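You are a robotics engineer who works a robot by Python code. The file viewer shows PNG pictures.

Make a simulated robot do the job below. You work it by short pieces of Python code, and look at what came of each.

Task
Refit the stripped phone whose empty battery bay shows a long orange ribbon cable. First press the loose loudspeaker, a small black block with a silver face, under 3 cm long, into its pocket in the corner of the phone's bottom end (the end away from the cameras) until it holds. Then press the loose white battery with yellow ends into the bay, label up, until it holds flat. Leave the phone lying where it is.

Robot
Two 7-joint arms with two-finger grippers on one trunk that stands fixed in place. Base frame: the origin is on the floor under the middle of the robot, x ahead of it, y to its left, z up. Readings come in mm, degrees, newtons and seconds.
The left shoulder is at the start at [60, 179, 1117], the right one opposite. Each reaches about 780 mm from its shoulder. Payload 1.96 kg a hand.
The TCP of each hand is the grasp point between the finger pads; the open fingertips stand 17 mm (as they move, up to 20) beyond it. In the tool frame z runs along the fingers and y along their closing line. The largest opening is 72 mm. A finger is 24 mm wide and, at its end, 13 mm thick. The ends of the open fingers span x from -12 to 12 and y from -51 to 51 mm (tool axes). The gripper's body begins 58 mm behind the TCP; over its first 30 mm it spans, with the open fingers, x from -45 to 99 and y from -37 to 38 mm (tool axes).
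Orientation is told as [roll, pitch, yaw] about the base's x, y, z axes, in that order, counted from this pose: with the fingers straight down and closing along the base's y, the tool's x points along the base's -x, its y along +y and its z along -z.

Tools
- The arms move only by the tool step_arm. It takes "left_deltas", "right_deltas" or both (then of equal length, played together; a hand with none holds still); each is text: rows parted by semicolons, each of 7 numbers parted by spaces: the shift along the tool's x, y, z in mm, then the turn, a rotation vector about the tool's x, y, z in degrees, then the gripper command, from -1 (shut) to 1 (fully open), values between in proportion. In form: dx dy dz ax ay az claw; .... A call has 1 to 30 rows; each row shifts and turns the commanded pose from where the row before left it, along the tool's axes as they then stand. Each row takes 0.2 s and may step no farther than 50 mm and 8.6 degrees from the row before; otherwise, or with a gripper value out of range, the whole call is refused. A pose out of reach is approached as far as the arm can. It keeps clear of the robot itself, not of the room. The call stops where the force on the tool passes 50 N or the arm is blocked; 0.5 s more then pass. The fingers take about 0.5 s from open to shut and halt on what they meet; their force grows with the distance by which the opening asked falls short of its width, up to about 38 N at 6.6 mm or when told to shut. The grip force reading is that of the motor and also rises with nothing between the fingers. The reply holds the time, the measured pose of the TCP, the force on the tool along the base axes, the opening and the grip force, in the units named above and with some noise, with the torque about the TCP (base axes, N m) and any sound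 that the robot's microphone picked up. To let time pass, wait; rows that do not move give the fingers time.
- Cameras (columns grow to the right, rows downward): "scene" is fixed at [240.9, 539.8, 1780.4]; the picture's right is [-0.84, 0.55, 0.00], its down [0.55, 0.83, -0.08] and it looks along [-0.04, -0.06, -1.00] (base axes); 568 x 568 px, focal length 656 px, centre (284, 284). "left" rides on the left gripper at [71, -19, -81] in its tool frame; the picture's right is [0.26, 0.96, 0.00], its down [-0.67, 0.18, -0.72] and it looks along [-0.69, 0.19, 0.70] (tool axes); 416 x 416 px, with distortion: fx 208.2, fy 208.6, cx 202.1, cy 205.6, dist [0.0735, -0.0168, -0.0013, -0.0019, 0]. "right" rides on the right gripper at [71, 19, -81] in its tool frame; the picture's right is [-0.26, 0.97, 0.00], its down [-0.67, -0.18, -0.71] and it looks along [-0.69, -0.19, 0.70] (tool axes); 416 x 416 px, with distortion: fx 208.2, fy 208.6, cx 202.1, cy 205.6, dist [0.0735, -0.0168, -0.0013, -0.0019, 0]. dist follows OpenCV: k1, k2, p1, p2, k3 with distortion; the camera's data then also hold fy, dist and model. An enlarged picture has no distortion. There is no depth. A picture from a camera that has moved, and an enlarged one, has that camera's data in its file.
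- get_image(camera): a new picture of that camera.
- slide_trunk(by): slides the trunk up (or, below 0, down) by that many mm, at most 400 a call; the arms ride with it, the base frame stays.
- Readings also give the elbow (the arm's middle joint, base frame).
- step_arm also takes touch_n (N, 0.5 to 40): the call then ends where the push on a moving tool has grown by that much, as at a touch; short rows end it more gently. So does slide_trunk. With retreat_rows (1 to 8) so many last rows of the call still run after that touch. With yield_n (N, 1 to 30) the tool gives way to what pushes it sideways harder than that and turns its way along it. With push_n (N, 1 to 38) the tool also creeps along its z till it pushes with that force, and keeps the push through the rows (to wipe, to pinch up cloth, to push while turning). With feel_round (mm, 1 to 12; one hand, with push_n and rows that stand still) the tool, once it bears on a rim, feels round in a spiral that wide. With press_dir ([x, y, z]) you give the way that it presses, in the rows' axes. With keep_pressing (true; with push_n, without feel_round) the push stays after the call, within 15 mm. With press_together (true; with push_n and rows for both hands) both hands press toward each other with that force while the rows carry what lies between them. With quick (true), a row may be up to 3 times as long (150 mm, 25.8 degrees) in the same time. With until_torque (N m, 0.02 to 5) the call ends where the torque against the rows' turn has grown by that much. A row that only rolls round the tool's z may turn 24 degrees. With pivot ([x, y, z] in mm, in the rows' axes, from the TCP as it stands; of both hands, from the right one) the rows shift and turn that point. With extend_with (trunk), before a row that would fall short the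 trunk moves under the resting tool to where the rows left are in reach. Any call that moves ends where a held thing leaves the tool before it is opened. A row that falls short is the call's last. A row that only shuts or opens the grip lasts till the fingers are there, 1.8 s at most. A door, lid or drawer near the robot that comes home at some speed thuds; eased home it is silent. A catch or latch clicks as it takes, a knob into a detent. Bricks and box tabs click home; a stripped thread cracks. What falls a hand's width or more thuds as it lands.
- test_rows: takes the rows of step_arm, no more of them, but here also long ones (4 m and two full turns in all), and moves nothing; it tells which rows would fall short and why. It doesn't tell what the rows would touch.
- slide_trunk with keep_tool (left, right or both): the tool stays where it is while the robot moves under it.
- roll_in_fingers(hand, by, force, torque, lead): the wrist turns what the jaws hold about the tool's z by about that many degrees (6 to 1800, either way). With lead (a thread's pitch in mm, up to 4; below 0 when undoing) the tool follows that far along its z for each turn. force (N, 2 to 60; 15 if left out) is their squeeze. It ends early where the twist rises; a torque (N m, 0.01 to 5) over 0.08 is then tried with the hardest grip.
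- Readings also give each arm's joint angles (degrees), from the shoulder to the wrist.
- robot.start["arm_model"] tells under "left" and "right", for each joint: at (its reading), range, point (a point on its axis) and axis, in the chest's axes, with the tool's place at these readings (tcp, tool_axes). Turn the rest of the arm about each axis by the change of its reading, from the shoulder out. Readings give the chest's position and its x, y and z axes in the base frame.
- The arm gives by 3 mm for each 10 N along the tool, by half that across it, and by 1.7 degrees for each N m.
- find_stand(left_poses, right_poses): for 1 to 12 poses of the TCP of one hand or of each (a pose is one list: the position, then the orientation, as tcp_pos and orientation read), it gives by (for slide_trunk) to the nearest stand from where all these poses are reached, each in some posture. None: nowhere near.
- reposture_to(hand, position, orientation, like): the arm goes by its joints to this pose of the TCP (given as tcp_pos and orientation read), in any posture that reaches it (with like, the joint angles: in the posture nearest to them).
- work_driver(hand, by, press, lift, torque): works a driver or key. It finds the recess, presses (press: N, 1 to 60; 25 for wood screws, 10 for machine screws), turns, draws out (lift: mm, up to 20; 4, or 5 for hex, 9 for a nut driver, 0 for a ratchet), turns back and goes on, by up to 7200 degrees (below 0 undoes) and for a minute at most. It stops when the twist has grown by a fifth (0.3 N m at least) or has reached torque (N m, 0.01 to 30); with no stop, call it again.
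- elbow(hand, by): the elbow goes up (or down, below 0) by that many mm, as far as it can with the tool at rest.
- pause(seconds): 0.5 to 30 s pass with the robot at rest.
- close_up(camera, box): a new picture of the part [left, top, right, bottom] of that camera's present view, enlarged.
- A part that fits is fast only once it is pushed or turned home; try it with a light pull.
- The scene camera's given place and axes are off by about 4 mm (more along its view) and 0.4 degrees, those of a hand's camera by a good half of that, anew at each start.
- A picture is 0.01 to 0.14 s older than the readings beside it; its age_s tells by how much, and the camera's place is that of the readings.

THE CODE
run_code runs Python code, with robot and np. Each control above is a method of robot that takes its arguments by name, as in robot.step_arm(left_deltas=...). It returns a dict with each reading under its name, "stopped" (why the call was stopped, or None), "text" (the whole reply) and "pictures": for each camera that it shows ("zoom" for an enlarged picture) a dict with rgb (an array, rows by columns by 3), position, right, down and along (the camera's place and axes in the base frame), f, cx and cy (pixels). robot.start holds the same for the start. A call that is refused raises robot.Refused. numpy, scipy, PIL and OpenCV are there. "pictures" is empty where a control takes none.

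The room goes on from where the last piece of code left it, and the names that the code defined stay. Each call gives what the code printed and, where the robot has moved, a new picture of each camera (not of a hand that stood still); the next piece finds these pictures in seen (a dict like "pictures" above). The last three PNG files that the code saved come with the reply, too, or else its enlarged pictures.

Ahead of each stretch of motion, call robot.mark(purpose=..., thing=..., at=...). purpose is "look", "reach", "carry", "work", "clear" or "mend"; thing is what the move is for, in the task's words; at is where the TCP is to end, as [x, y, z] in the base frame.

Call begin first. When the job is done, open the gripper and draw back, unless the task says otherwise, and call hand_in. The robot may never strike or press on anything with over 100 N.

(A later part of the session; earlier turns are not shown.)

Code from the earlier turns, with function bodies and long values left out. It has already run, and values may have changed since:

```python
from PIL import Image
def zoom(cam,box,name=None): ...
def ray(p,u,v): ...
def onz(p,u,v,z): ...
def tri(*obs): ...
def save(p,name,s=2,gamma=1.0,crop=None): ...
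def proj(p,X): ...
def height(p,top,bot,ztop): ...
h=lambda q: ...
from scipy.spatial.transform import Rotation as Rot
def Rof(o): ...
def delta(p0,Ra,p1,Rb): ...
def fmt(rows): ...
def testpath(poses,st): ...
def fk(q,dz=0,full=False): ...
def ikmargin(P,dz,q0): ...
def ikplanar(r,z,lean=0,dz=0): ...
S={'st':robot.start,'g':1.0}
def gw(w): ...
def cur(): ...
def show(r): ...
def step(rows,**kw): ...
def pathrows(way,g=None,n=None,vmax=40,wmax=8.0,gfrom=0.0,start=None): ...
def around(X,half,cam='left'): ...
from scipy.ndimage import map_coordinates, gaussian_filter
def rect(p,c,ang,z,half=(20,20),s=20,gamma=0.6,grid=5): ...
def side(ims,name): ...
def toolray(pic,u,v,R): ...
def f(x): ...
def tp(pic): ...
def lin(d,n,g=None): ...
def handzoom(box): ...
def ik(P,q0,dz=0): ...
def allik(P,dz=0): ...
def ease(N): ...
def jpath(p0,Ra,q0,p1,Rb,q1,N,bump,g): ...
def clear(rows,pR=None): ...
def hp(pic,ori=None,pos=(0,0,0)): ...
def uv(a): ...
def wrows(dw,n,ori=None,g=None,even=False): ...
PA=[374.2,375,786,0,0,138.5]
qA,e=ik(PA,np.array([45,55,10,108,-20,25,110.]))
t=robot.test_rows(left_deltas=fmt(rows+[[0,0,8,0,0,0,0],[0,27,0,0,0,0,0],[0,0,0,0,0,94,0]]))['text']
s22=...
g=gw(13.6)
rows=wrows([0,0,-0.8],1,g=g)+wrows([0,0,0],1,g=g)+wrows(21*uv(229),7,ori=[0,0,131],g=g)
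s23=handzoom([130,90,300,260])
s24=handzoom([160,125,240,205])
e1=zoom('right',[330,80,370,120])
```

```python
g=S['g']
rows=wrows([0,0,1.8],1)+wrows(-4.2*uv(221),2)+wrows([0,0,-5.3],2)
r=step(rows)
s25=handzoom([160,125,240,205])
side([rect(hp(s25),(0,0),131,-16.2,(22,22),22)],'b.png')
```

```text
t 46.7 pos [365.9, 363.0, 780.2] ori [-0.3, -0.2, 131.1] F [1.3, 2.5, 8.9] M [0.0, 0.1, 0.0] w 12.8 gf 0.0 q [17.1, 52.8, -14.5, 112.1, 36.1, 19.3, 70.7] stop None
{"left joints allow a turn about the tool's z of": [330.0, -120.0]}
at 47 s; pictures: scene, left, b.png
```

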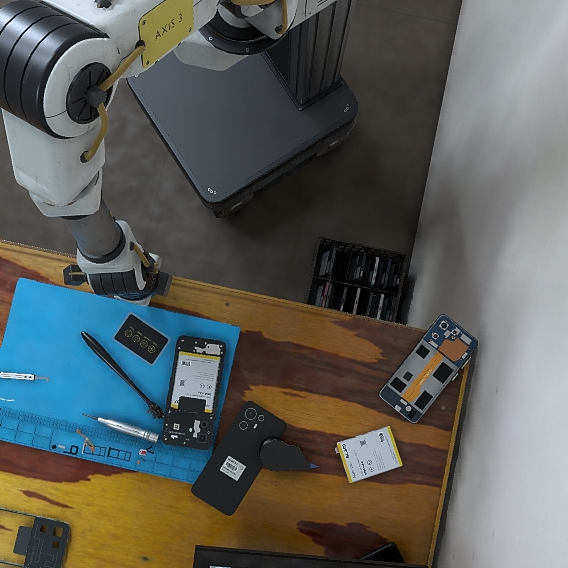

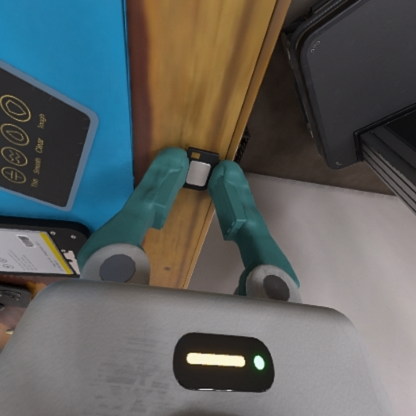

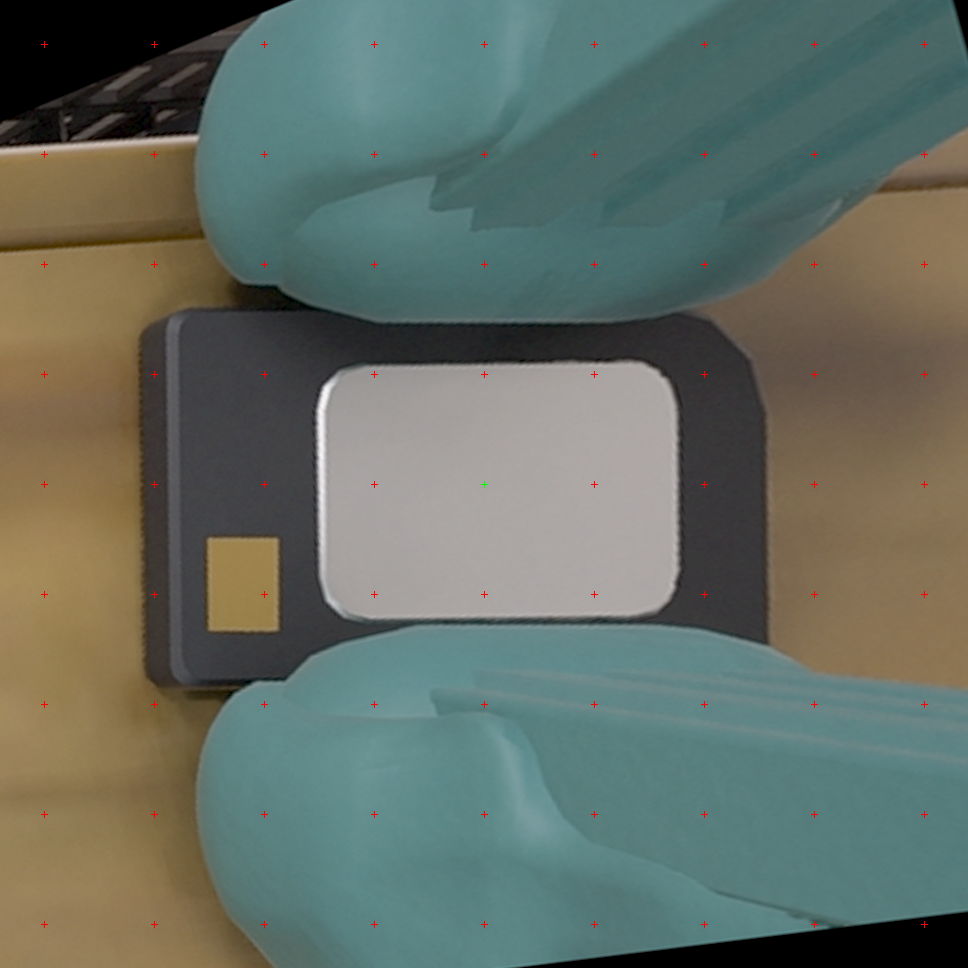

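```python
def chain(steps,g=None):
    """steps: (dw in base axes, rotation vector in base axes)"""
    p,R=cur();rows=[]
    for s_ in steps:
        dw,rv=s_[0],np.array(s_[1],float);gg=s_[2] if len(s_)>2 else (S['g'] if g is None else g)
        rows.append(np.r_[R.T@np.array(dw,float),R.T@rv,gg]);R=Rot.from_rotvec(rv,degrees=True).as_matrix()@R
    return rows
r=step(chain([(d*uv(225),[0,0,-a]) for d,a in [(1.5,2),(2.5,4),(3,6),(2,8),(1,8),(0,8),(0,8),(0,5)]]))
s26=handzoom([150,115,250,215])
side([rect(hp(s26),(0,0),135,-16.2,(22,22),20),rect(hp(s26),(0,0),135,-18.6,(22,22),20)],'b.png')
```

```text
t 48.8 pos [357.8, 355.8, 779.9] ori [-0.4, -0.4, 82.3] F [1.8, 5.7, 13.7] M [0.06, -0.18, 0.04] w 12.8 gf 0.0 q [25.4, 50.4, -5.5, 114.9, 16.8, 14.7, 37.1] stop None
{"left joints allow a turn about the tool's z of": [280.0, -170.0]}
at 49 s; pictures: scene, left, b.png
```

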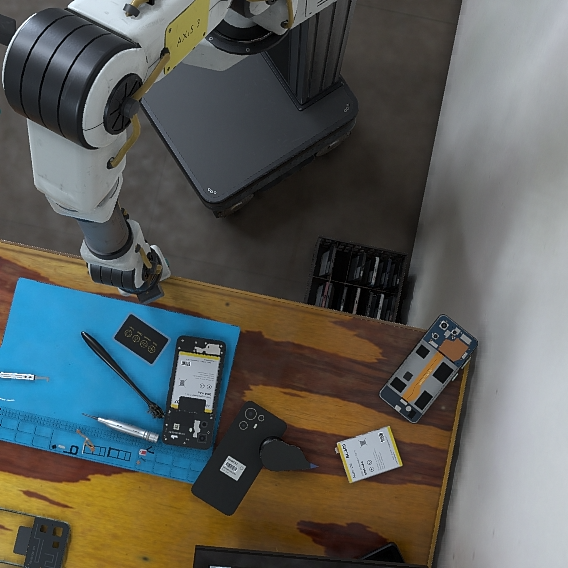

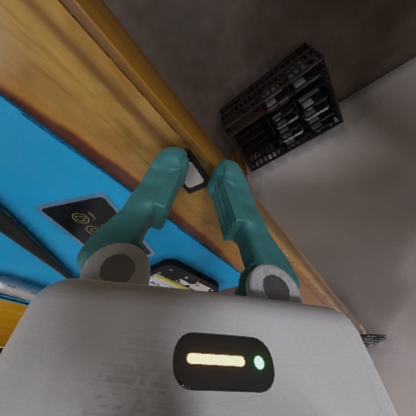

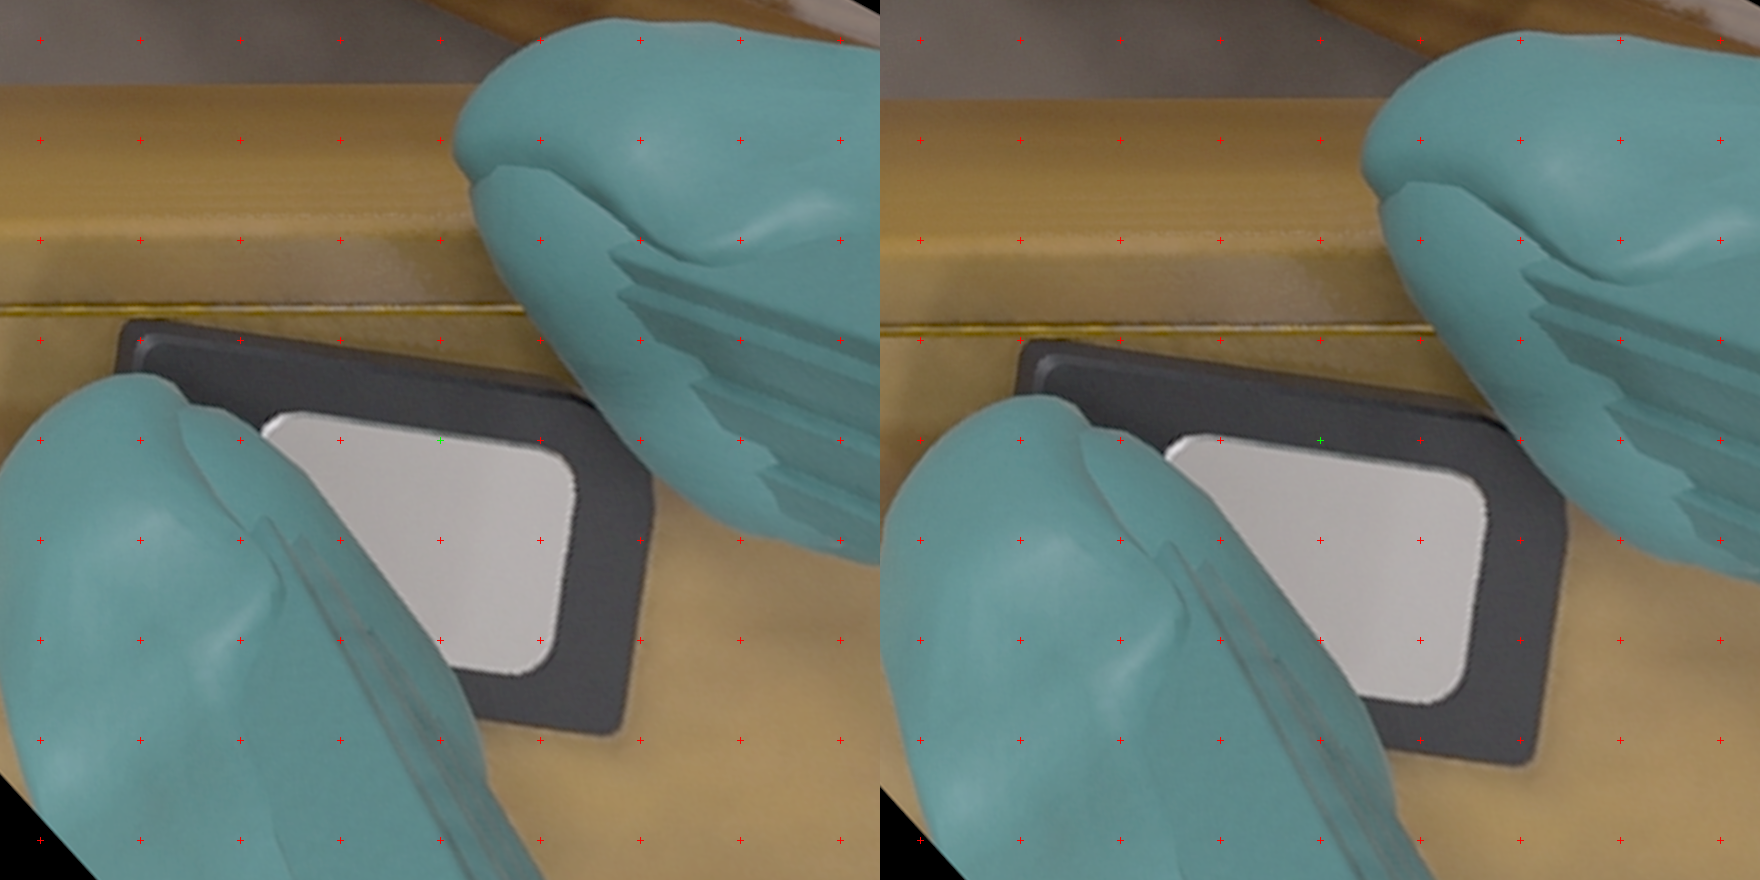

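```python
s27=handzoom([20,20,240,240]);save(s27,'a.png',2,0.6)
A=rect(hp(s22),(0,0),134.7,-29,(60,40),9);B=rect(hp(s27),-22*uv(225),134.7,-20.3,(60,40),9)
Image.fromarray(np.vstack([A,B])).save('b.png')
s28=handzoom([310,290,400,380]);save(s28,'c.png',2,0.6)
```

```text
at 49 s; pictures: a.png, b.png, c.png
```

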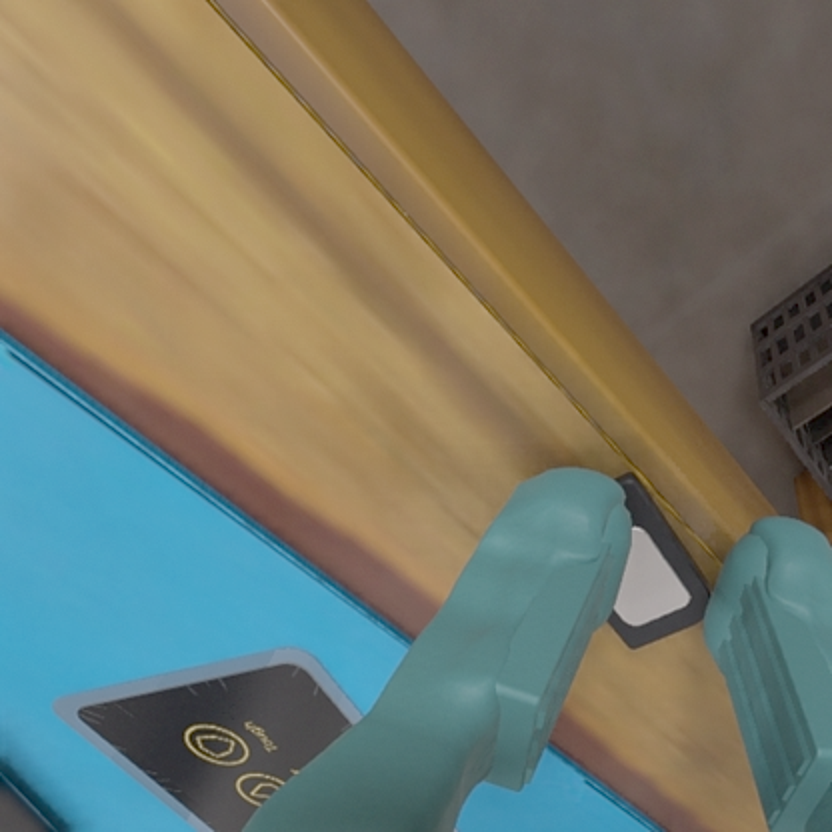

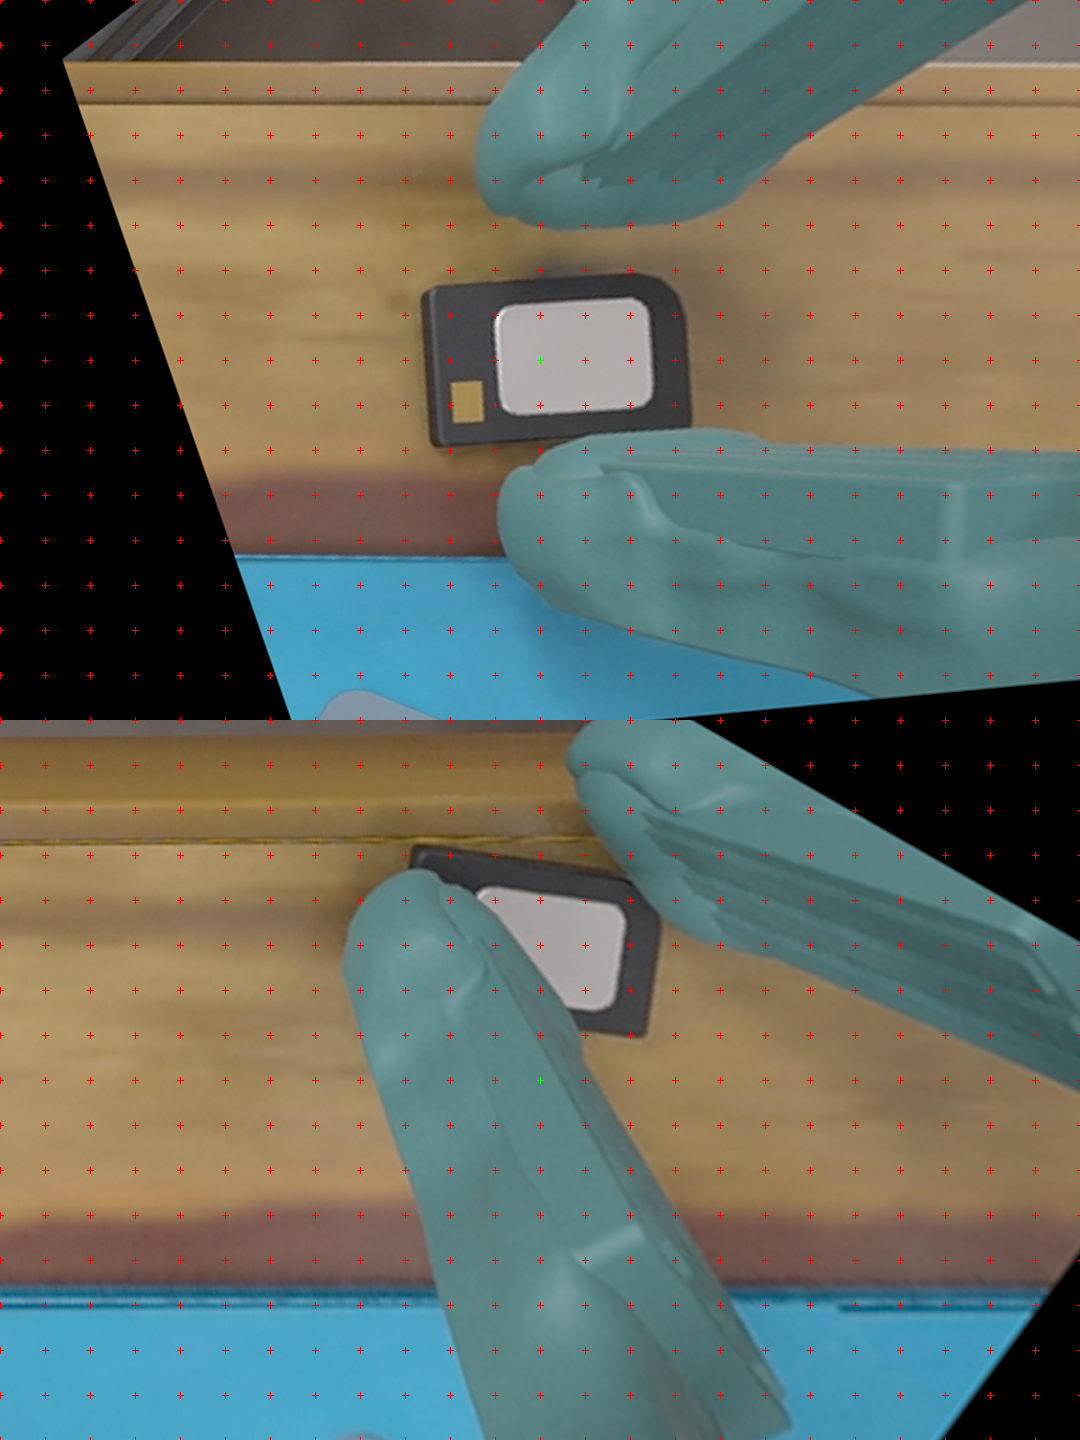

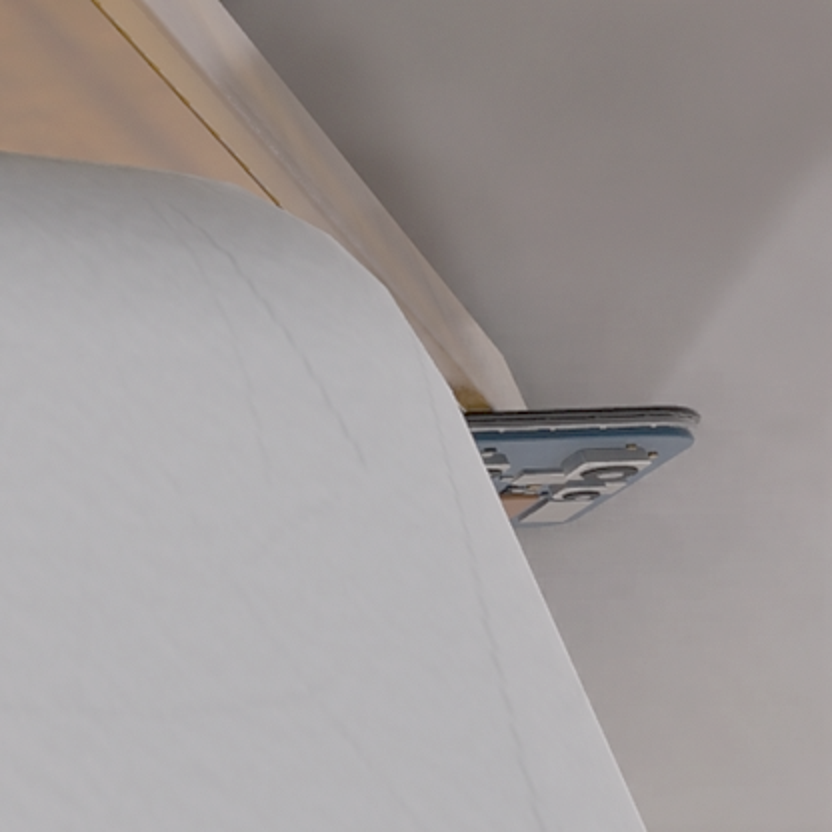

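```python
r=robot.pause(seconds=0.5);S['st']=r;show(r)
s29=handzoom([172,135,212,175]);save(s29,'a.png',2,0.6)
save(zoom('scene',[0,330,170,500]),'b.png',1.5,0.7)
save(zoom('scene',[190,385,330,525]),'c.png',1.5,0.6)
```

```text
t 49.3 pos [357.8, 355.8, 779.9] ori [-0.5, -0.4, 82.3] F [1.1, 4.8, 12.6] M [0.06, -0.24, 0.07] w 12.8 gf 0.1 q [25.5, 50.3, -5.5, 114.9, 16.8, 14.7, 37.1] stop None
at 49 s; pictures: scene, a.png, b.png, c.png
```

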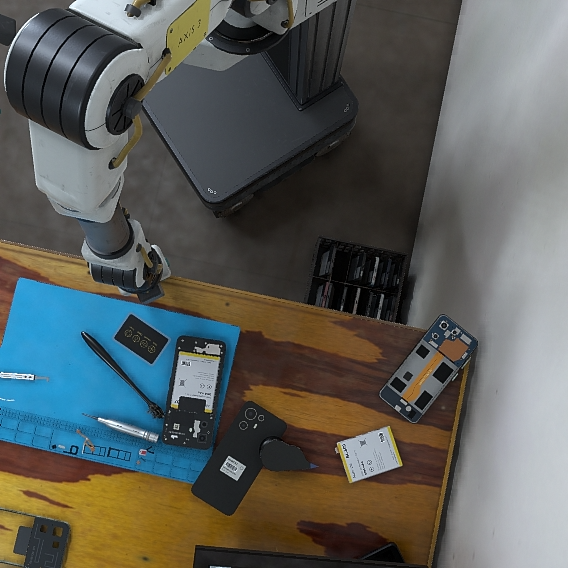

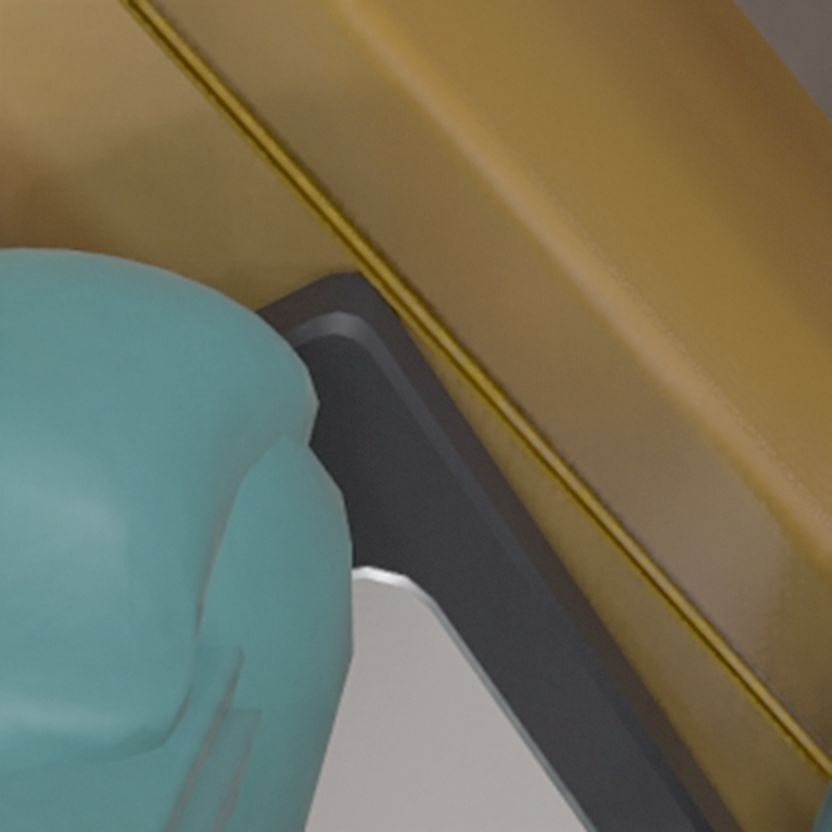

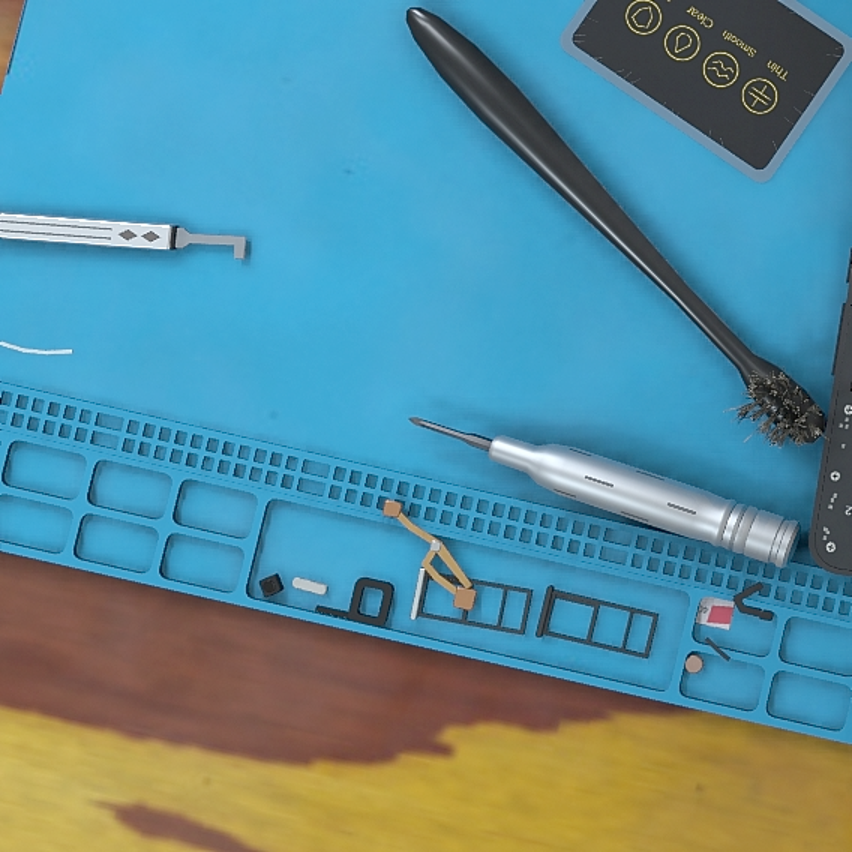

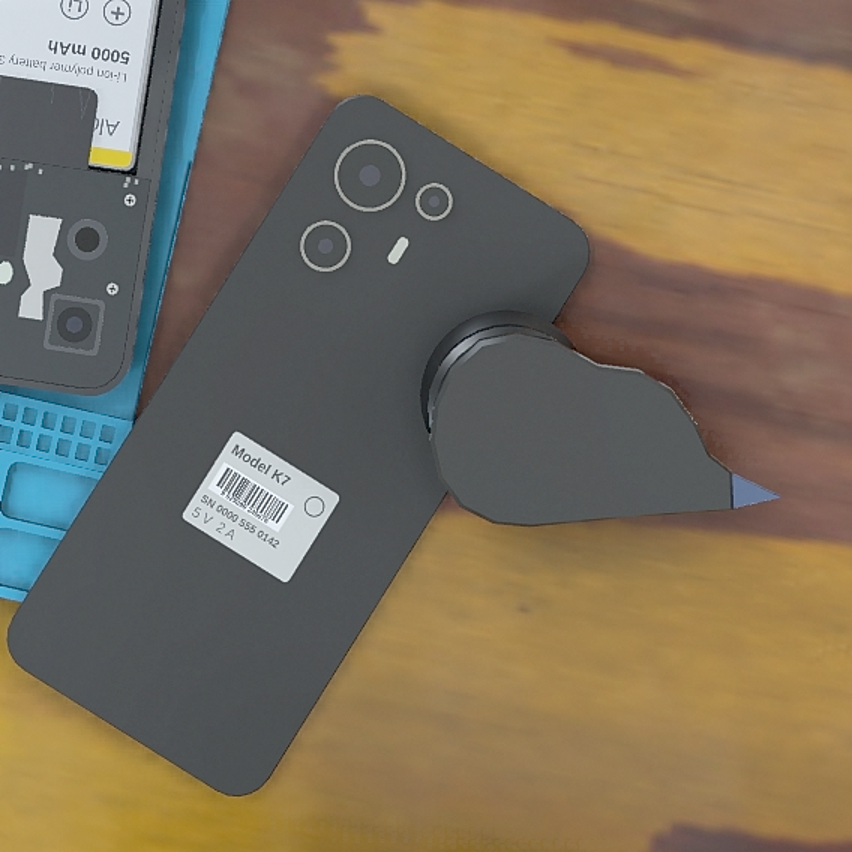

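```python
s30=handzoom([70,60,190,180])
def prep(im):
    g=np.log(im.astype(np.float32).mean(2)+5);return gaussian_filter(g,4)-gaussian_filter(g,30)
A=rect(hp(s22),-28*uv(134.7)+5*uv(224.7),134.7,-28.8,(12,32),16,grid=0)
B=rect(hp(s30),-32*uv(134.7)-18.5*uv(224.7),134.7,-20.3,(12,32),16,grid=0)
C=rect(hp(s23),-28*uv(134.7)-15*uv(224.7),134.7,-20.3,(12,32),16,grid=0)
side([A,C,B]+[np.repeat((128+prep(x)*2500).clip(0,255).astype(np.uint8)[...,None],3,2) for x in (A,B)],'a.png')
```

```text
at 49 s; pictures: a.png
```

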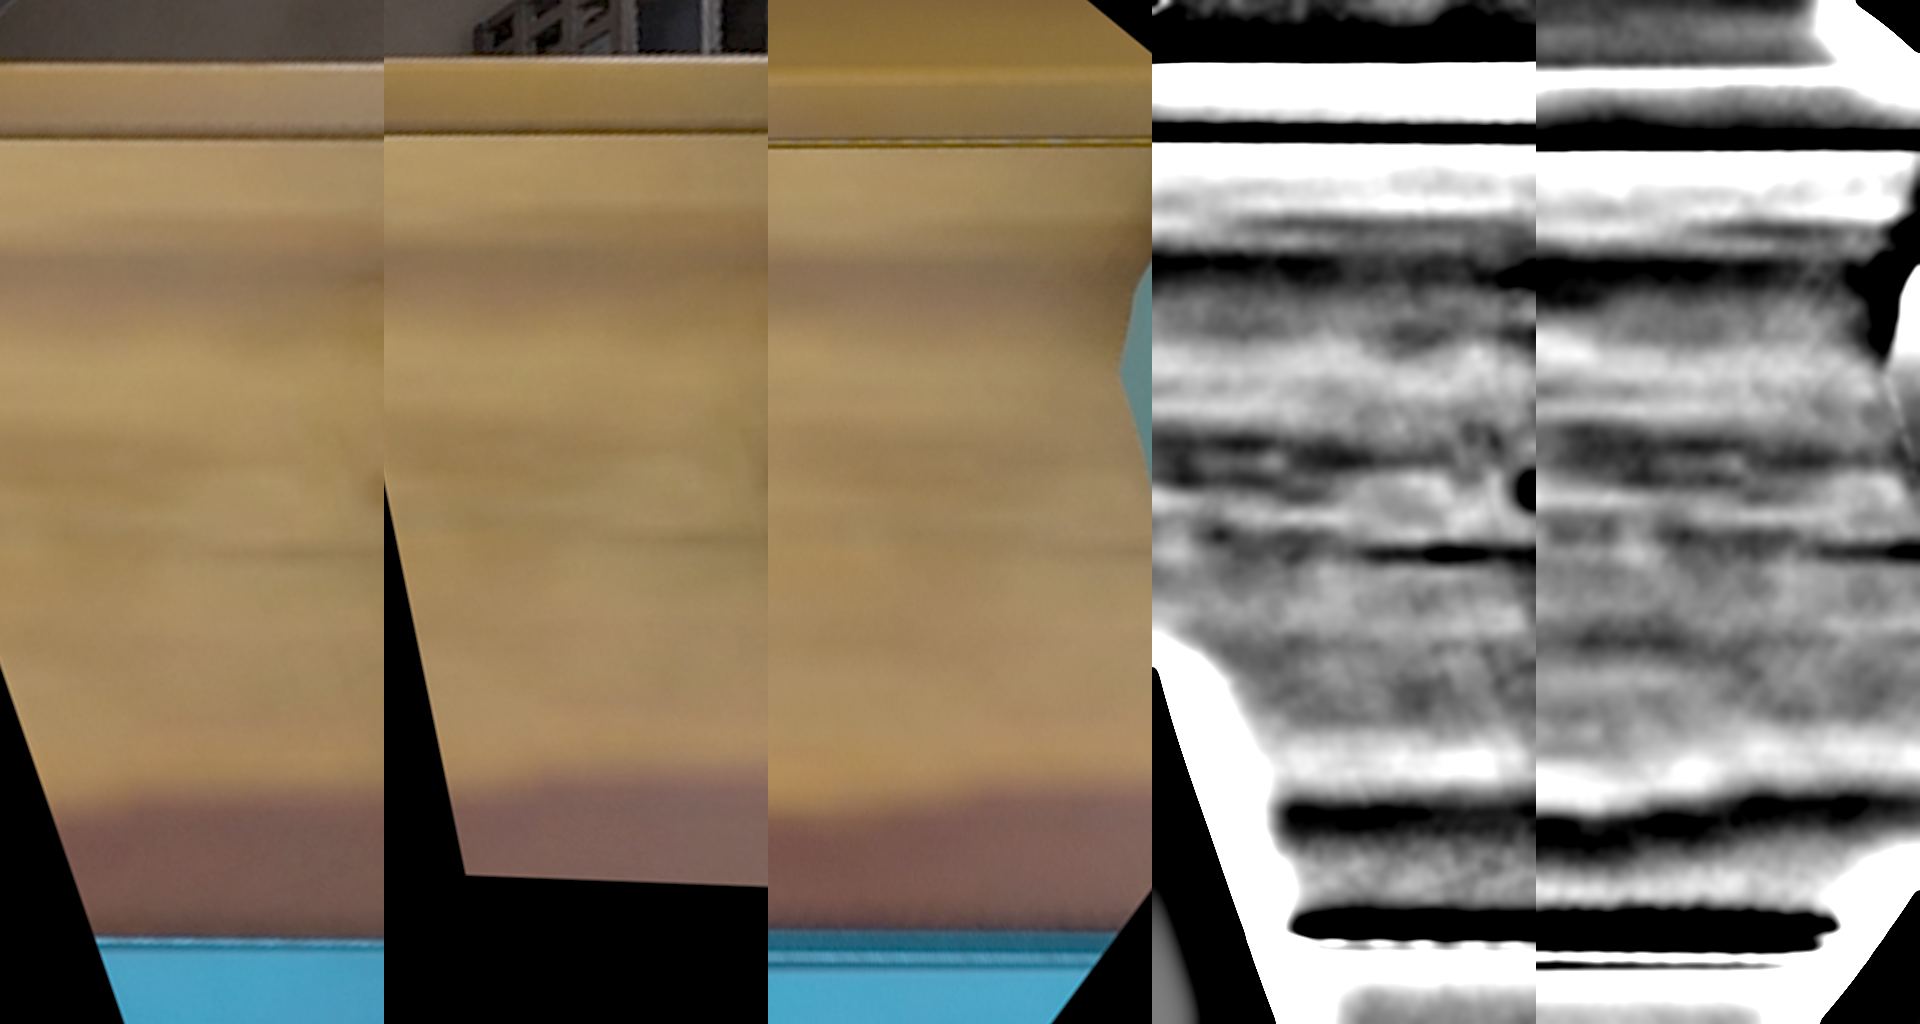

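```python
robot.mark(purpose='mend',thing='loudspeaker',at=[370,363,779])
d=(-3.6*uv(135)-6.3*uv(225))/6;g=gw(18)
r=step(chain([([0,0,5],[0,0,0]),([0,0,3],[0,0,0])]+[(d,[0,0,7.45],g)]*6))
r=step(wrows([0,0,-10],8,even=True),touch_n=4)
s31=handzoom([150,115,250,215])
side([rect(hp(s31),(0,0),135,-16.6,(22,22),20)],'b.png')
```

```text
t 51.4 pos [364.4, 356.9, 784.2] ori [0.4, -0.4, 126.6] F [0.8, 1.0, -0.3] M [0.02, -0.03, 0.0] w 18.1 gf 0.1 q [15.9, 51.5, -14.8, 113.3, 34.8, 19.8, 68.2] stop None
{"left joints allow a turn about the tool's z of": [320.0, -130.0]}
t 53.1 pos [364.4, 356.6, 778.8] ori [0.3, -0.3, 126.6] F [0.0, 0.0, 1.3] M [0.01, -0.01, -0.03] w 18.1 gf 0.0 q [16.4, 52.3, -14.3, 112.9, 35.0, 19.3, 67.8] stop stopped in row 6 (left hand): the force on the tool changed by as much as was asked; the commanded pose now lies on the row's line, as far along as the tool got
{"left joints allow a turn about the tool's z of": [320.0, -130.0], 'stopped in row 6 (left hand)': "the force on the tool changed by as much as was asked; the commanded pose now lies on the row's line, as far along as the tool got"}
at 53 s; pictures: scene, left, b.png
```

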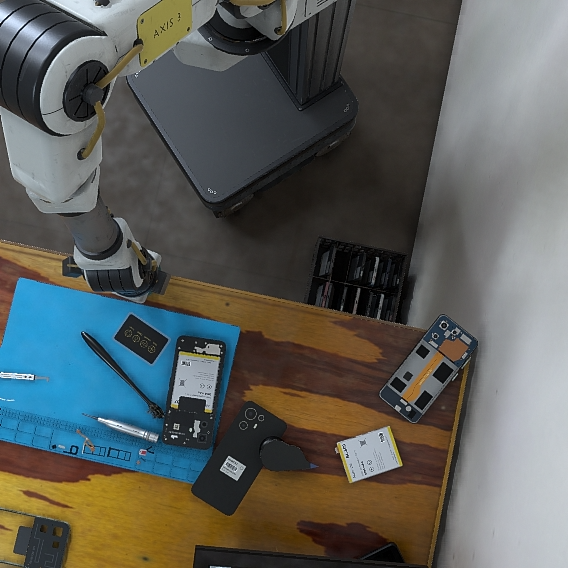

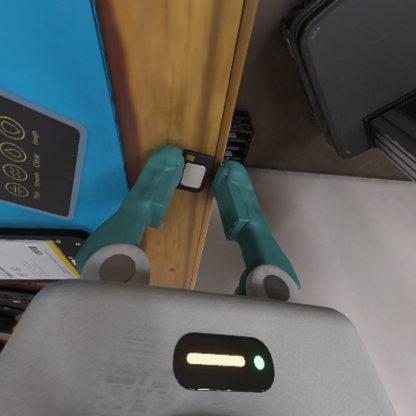

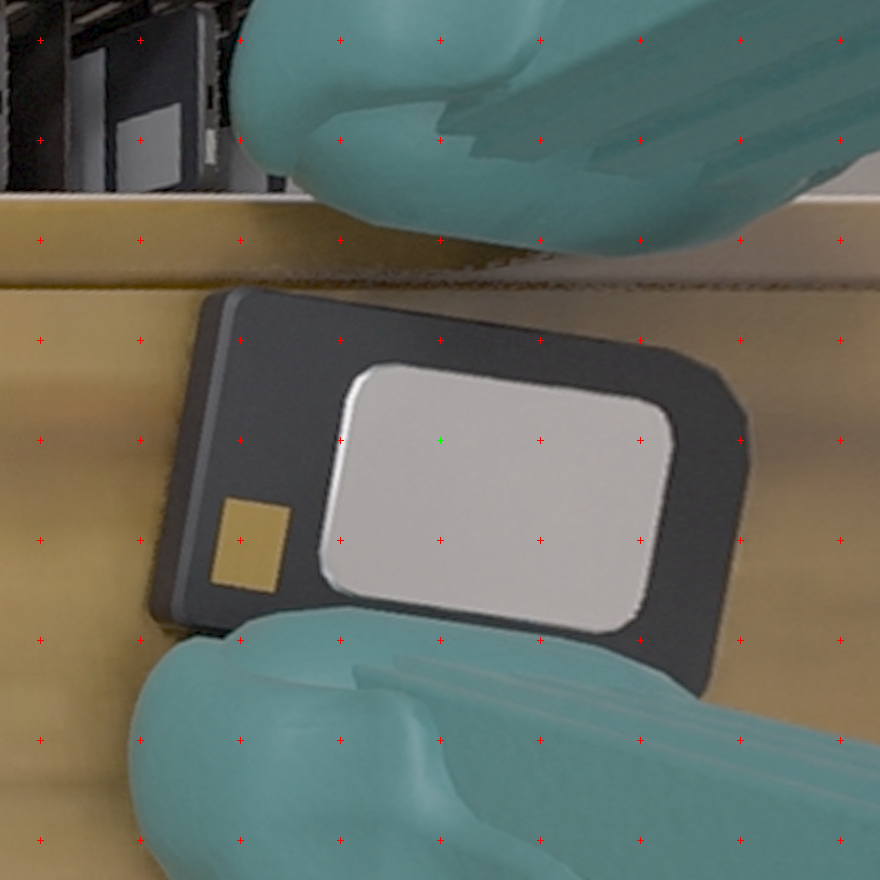

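```python
g=gw(13.5);g0=S['g'];n=uv(40)
r=step(chain([(2.5*n+0.7*uv(135),[0,0,0],g0),([0,0,-2.0],[0,0,0],g),(1.5*n,[0,0,0],g),(3*n,[0,0,-2],g),(2.5*n,[0,0,-5],g),(1.8*n,[0,0,-7],g)]+[([0,0,0],[0,0,-8],g)]*8+[([0,0,0],[0,0,-6],g)]))
s32=handzoom([140,95,270,225])
side([rect(hp(s32),(0,0),135,-16.2,(30,30),15)],'b.png')
```

```text
t 56.6 pos [373.6, 364.3, 779.1] ori [0.4, -0.7, 43.0] F [2.7, 0.1, 8.6] M [-0.05, -0.1, 0.09] w 13.1 gf 0.7 q [29.3, 51.7, -1.2, 110.7, 1.2, 17.0, 11.7] stop None
{"left joints allow a turn about the tool's z of": [240.0, -210.0]}
at 57 s; pictures: scene, left, b.png
```

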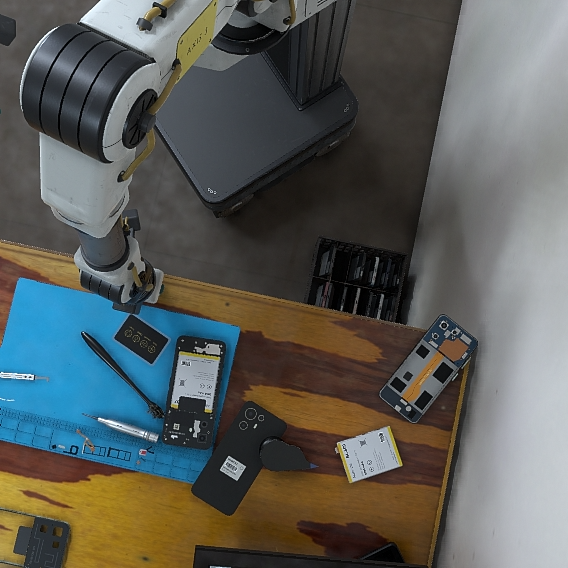

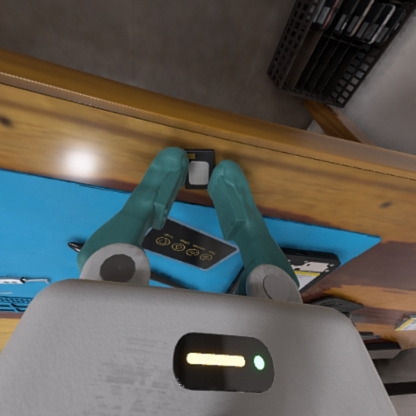

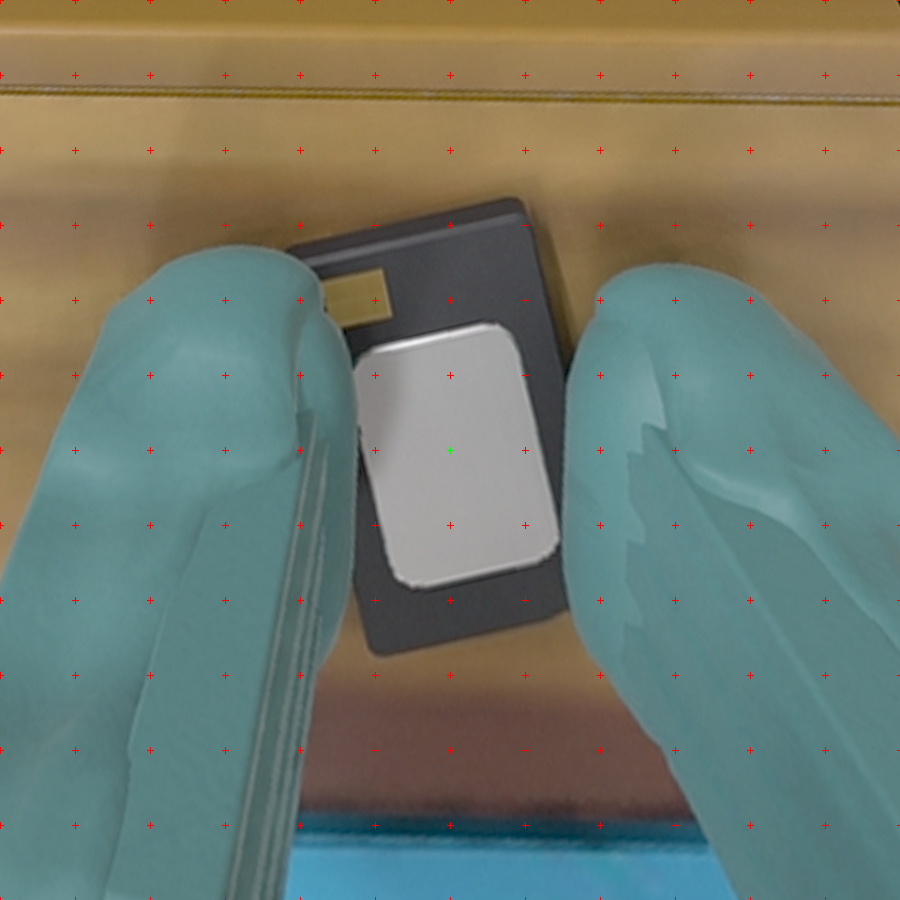

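```python
robot.mark(purpose='mend',thing='loudspeaker',at=[389,380,781])
g0=S['g'];g=gw(0.5);n=uv(45);ax=uv(135)
rows=chain([([0,0,0],[0,0,-7],g0),([0,0,0],[0,0,-6],g0),([0,0,4],[0,0,0],g0),([0,0,6]+2*n,[0,0,1]-2*ax,g0),([0,0,2]+7*n,[0,0,5]-5*ax,g),(8*n,[0,0,5]-5*ax,g),(5.5*n-[0,0,1],[0,0,4]-4.3*ax,g)])
r=step(rows)
s33=handzoom([140,65,280,205])
side([rect(hp(s33),15*uv(225),135,-27,(30,36),13)],'b.png')
```

```text
t 58.3 pos [388.2, 379.6, 787.9] ori [2.6, -16.6, 44.2] F [0.4, 0.2, -0.5] M [0.02, 0.0, -0.02] w 0.2 gf 35.2 q [17.3, 50.2, -10.8, 117.5, 3.8, -1.9, 17.6] stop None
{"left joints allow a turn about the tool's z of": [290.0, -300.0]}
at 58 s; pictures: scene, left, b.png
```

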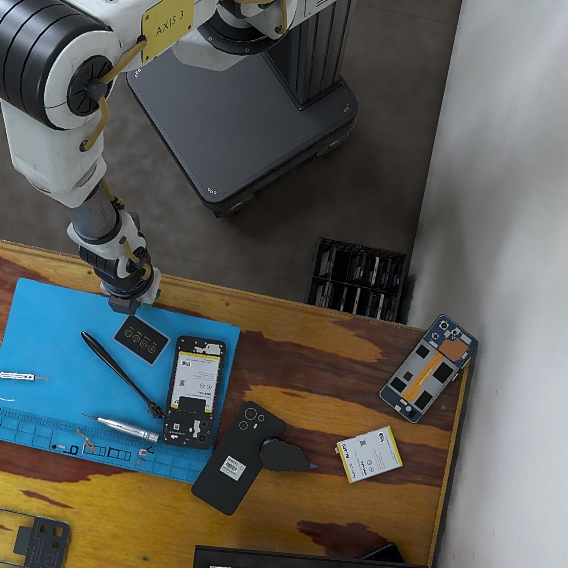

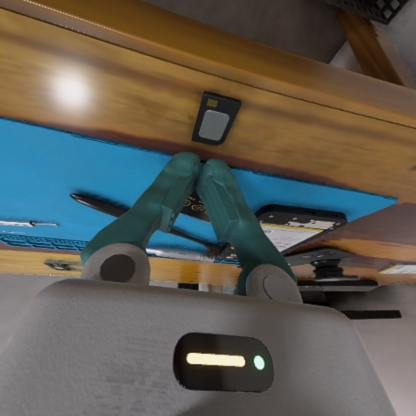

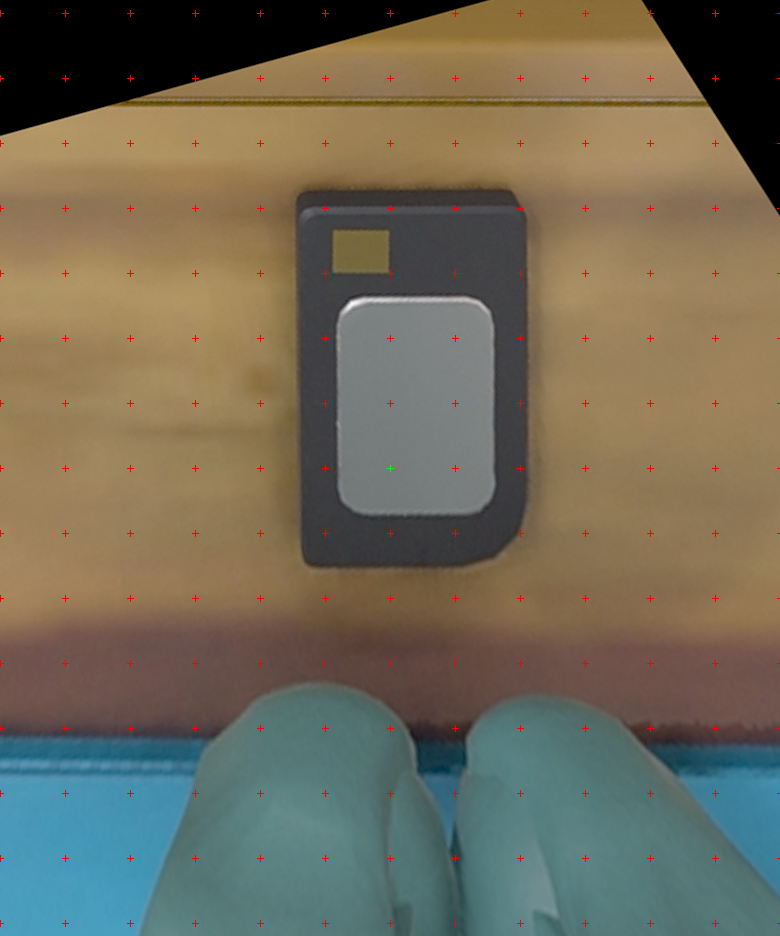

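```python
r=step(wrows(0.8*uv(135)+0.5*uv(45)+[0,0,-5],2,ori=[0,-15,45])+wrows([0,0,-8],8,even=True),touch_n=3)
robot.mark(purpose='mend',thing='loudspeaker',at=[374,367,780])
r=step(chain([(1.5*uv(225),0.8*uv(135))]*8),touch_n=3)
s34=handzoom([140,75,280,215])
side([rect(hp(s34),15*uv(225),135,-15.7,(30,36),13)],'b.png')
```

```text
t 60.6 pos [389.0, 378.9, 778.2] ori [0.2, -15.0, 45.4] F [-0.1, 0.2, -0.7] M [0.01, -0.03, -0.02] w 0.2 gf 36.2 q [23.2, 51.6, -6.4, 115.6, 2.4, -1.3, 16.5] stop stopped in row 9 (left hand): the force on the tool changed by as much as was asked; the commanded pose now lies on the row's line, as far along as the tool got
{"left joints allow a turn about the tool's z of": [290.0, -300.0], 'stopped in row 9 (left hand)': "the force on the tool changed by as much as was asked; the commanded pose now lies on the row's line, as far along as the tool got"}
t 62.5 pos [383.3, 376.3, 779.7] ori [0.4, -10.4, 45.3] F [-0.1, -0.3, 0.0] M [0.0, -0.02, -0.01] w 0.2 gf 35.0 q [25.1, 51.2, -4.8, 114.4, 1.8, 4.5, 15.7] stop stopped in row 7 (left hand): the force on the tool changed by as much as was asked; the commanded pose now lies on the row's line, as far along as the tool got
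{"left joints allow a turn about the tool's z of": [250.0, -220.0], 'stopped in row 7 (left hand)': "the force on the tool changed by as much as was asked; the commanded pose now lies on the row's line, as far along as the tool got"}
at 62 s; pictures: scene, left, b.png
```

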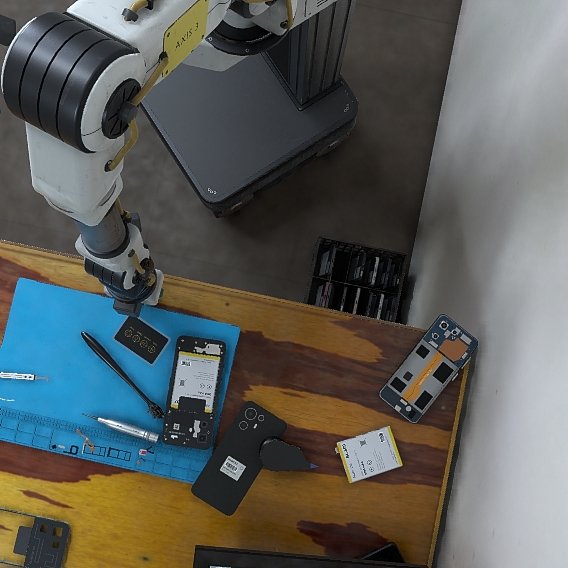

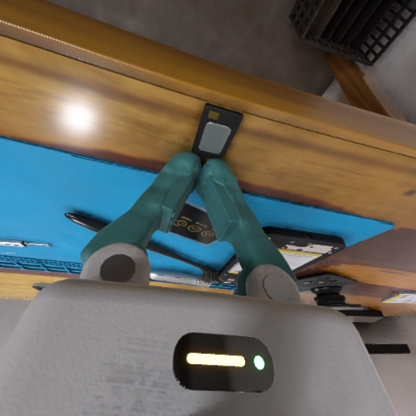

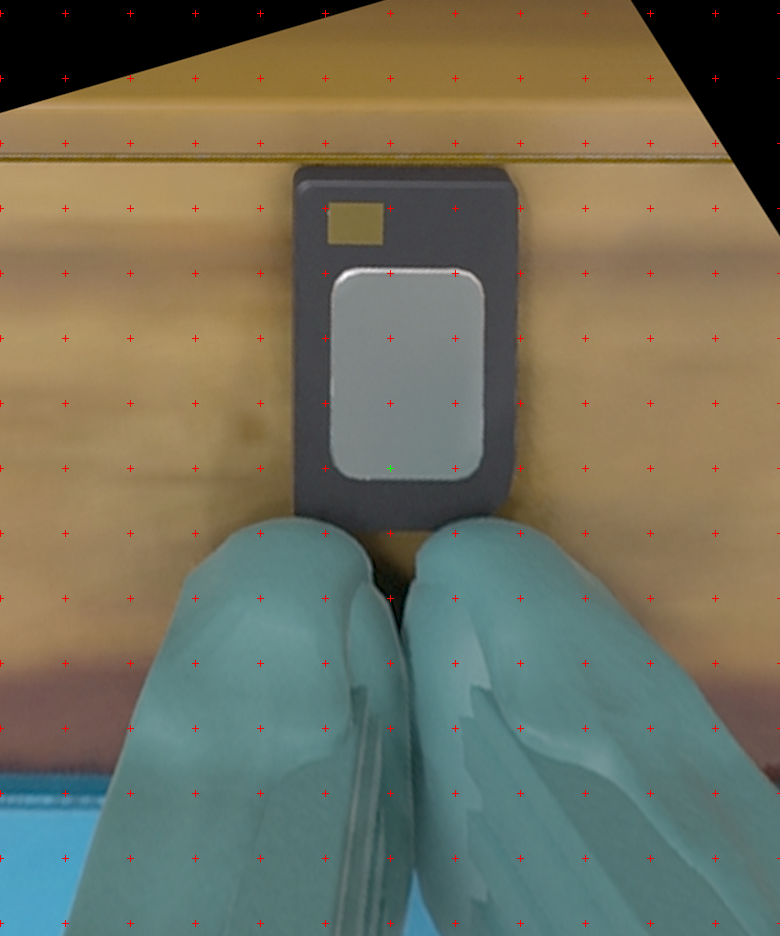

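```python
r=step(chain([(1.5*uv(45)+[0,0,-0.5],1.5*uv(135)),([0,0,-1.2],1.5*uv(135))]))
s35=handzoom([140,75,280,215])
r=step(chain([(1.6*uv(225),[0,0,0])]*5),touch_n=7)
s36=handzoom([140,75,280,215])
side([rect(hp(x),15*uv(225),135,-15.2,(30,36),13) for x in (s35,s36)],'b.png')
```

```text
t 63.3 pos [385.0, 377.2, 778.2] ori [0.2, -6.9, 45.5] F [0.7, 0.2, 2.8] M [-0.01, 0.03, -0.04] w 0.2 gf 36.1 q [27.5, 52.1, -3.1, 111.4, 1.5, 9.8, 14.7] stop None
{"left joints allow a turn about the tool's z of": [250.0, -210.0]}
t 64.7 pos [377.3, 369.9, 778.6] ori [0.4, -7.0, 45.3] F [0.2, 0.1, -0.4] M [0.01, -0.02, 0.0] w 0.2 gf 35.5 q [26.8, 51.3, -3.3, 113.4, 1.6, 8.4, 15.0] stop None
{"left joints allow a turn about the tool's z of": [250.0, -220.0]}
at 65 s; pictures: scene, left, b.png
```

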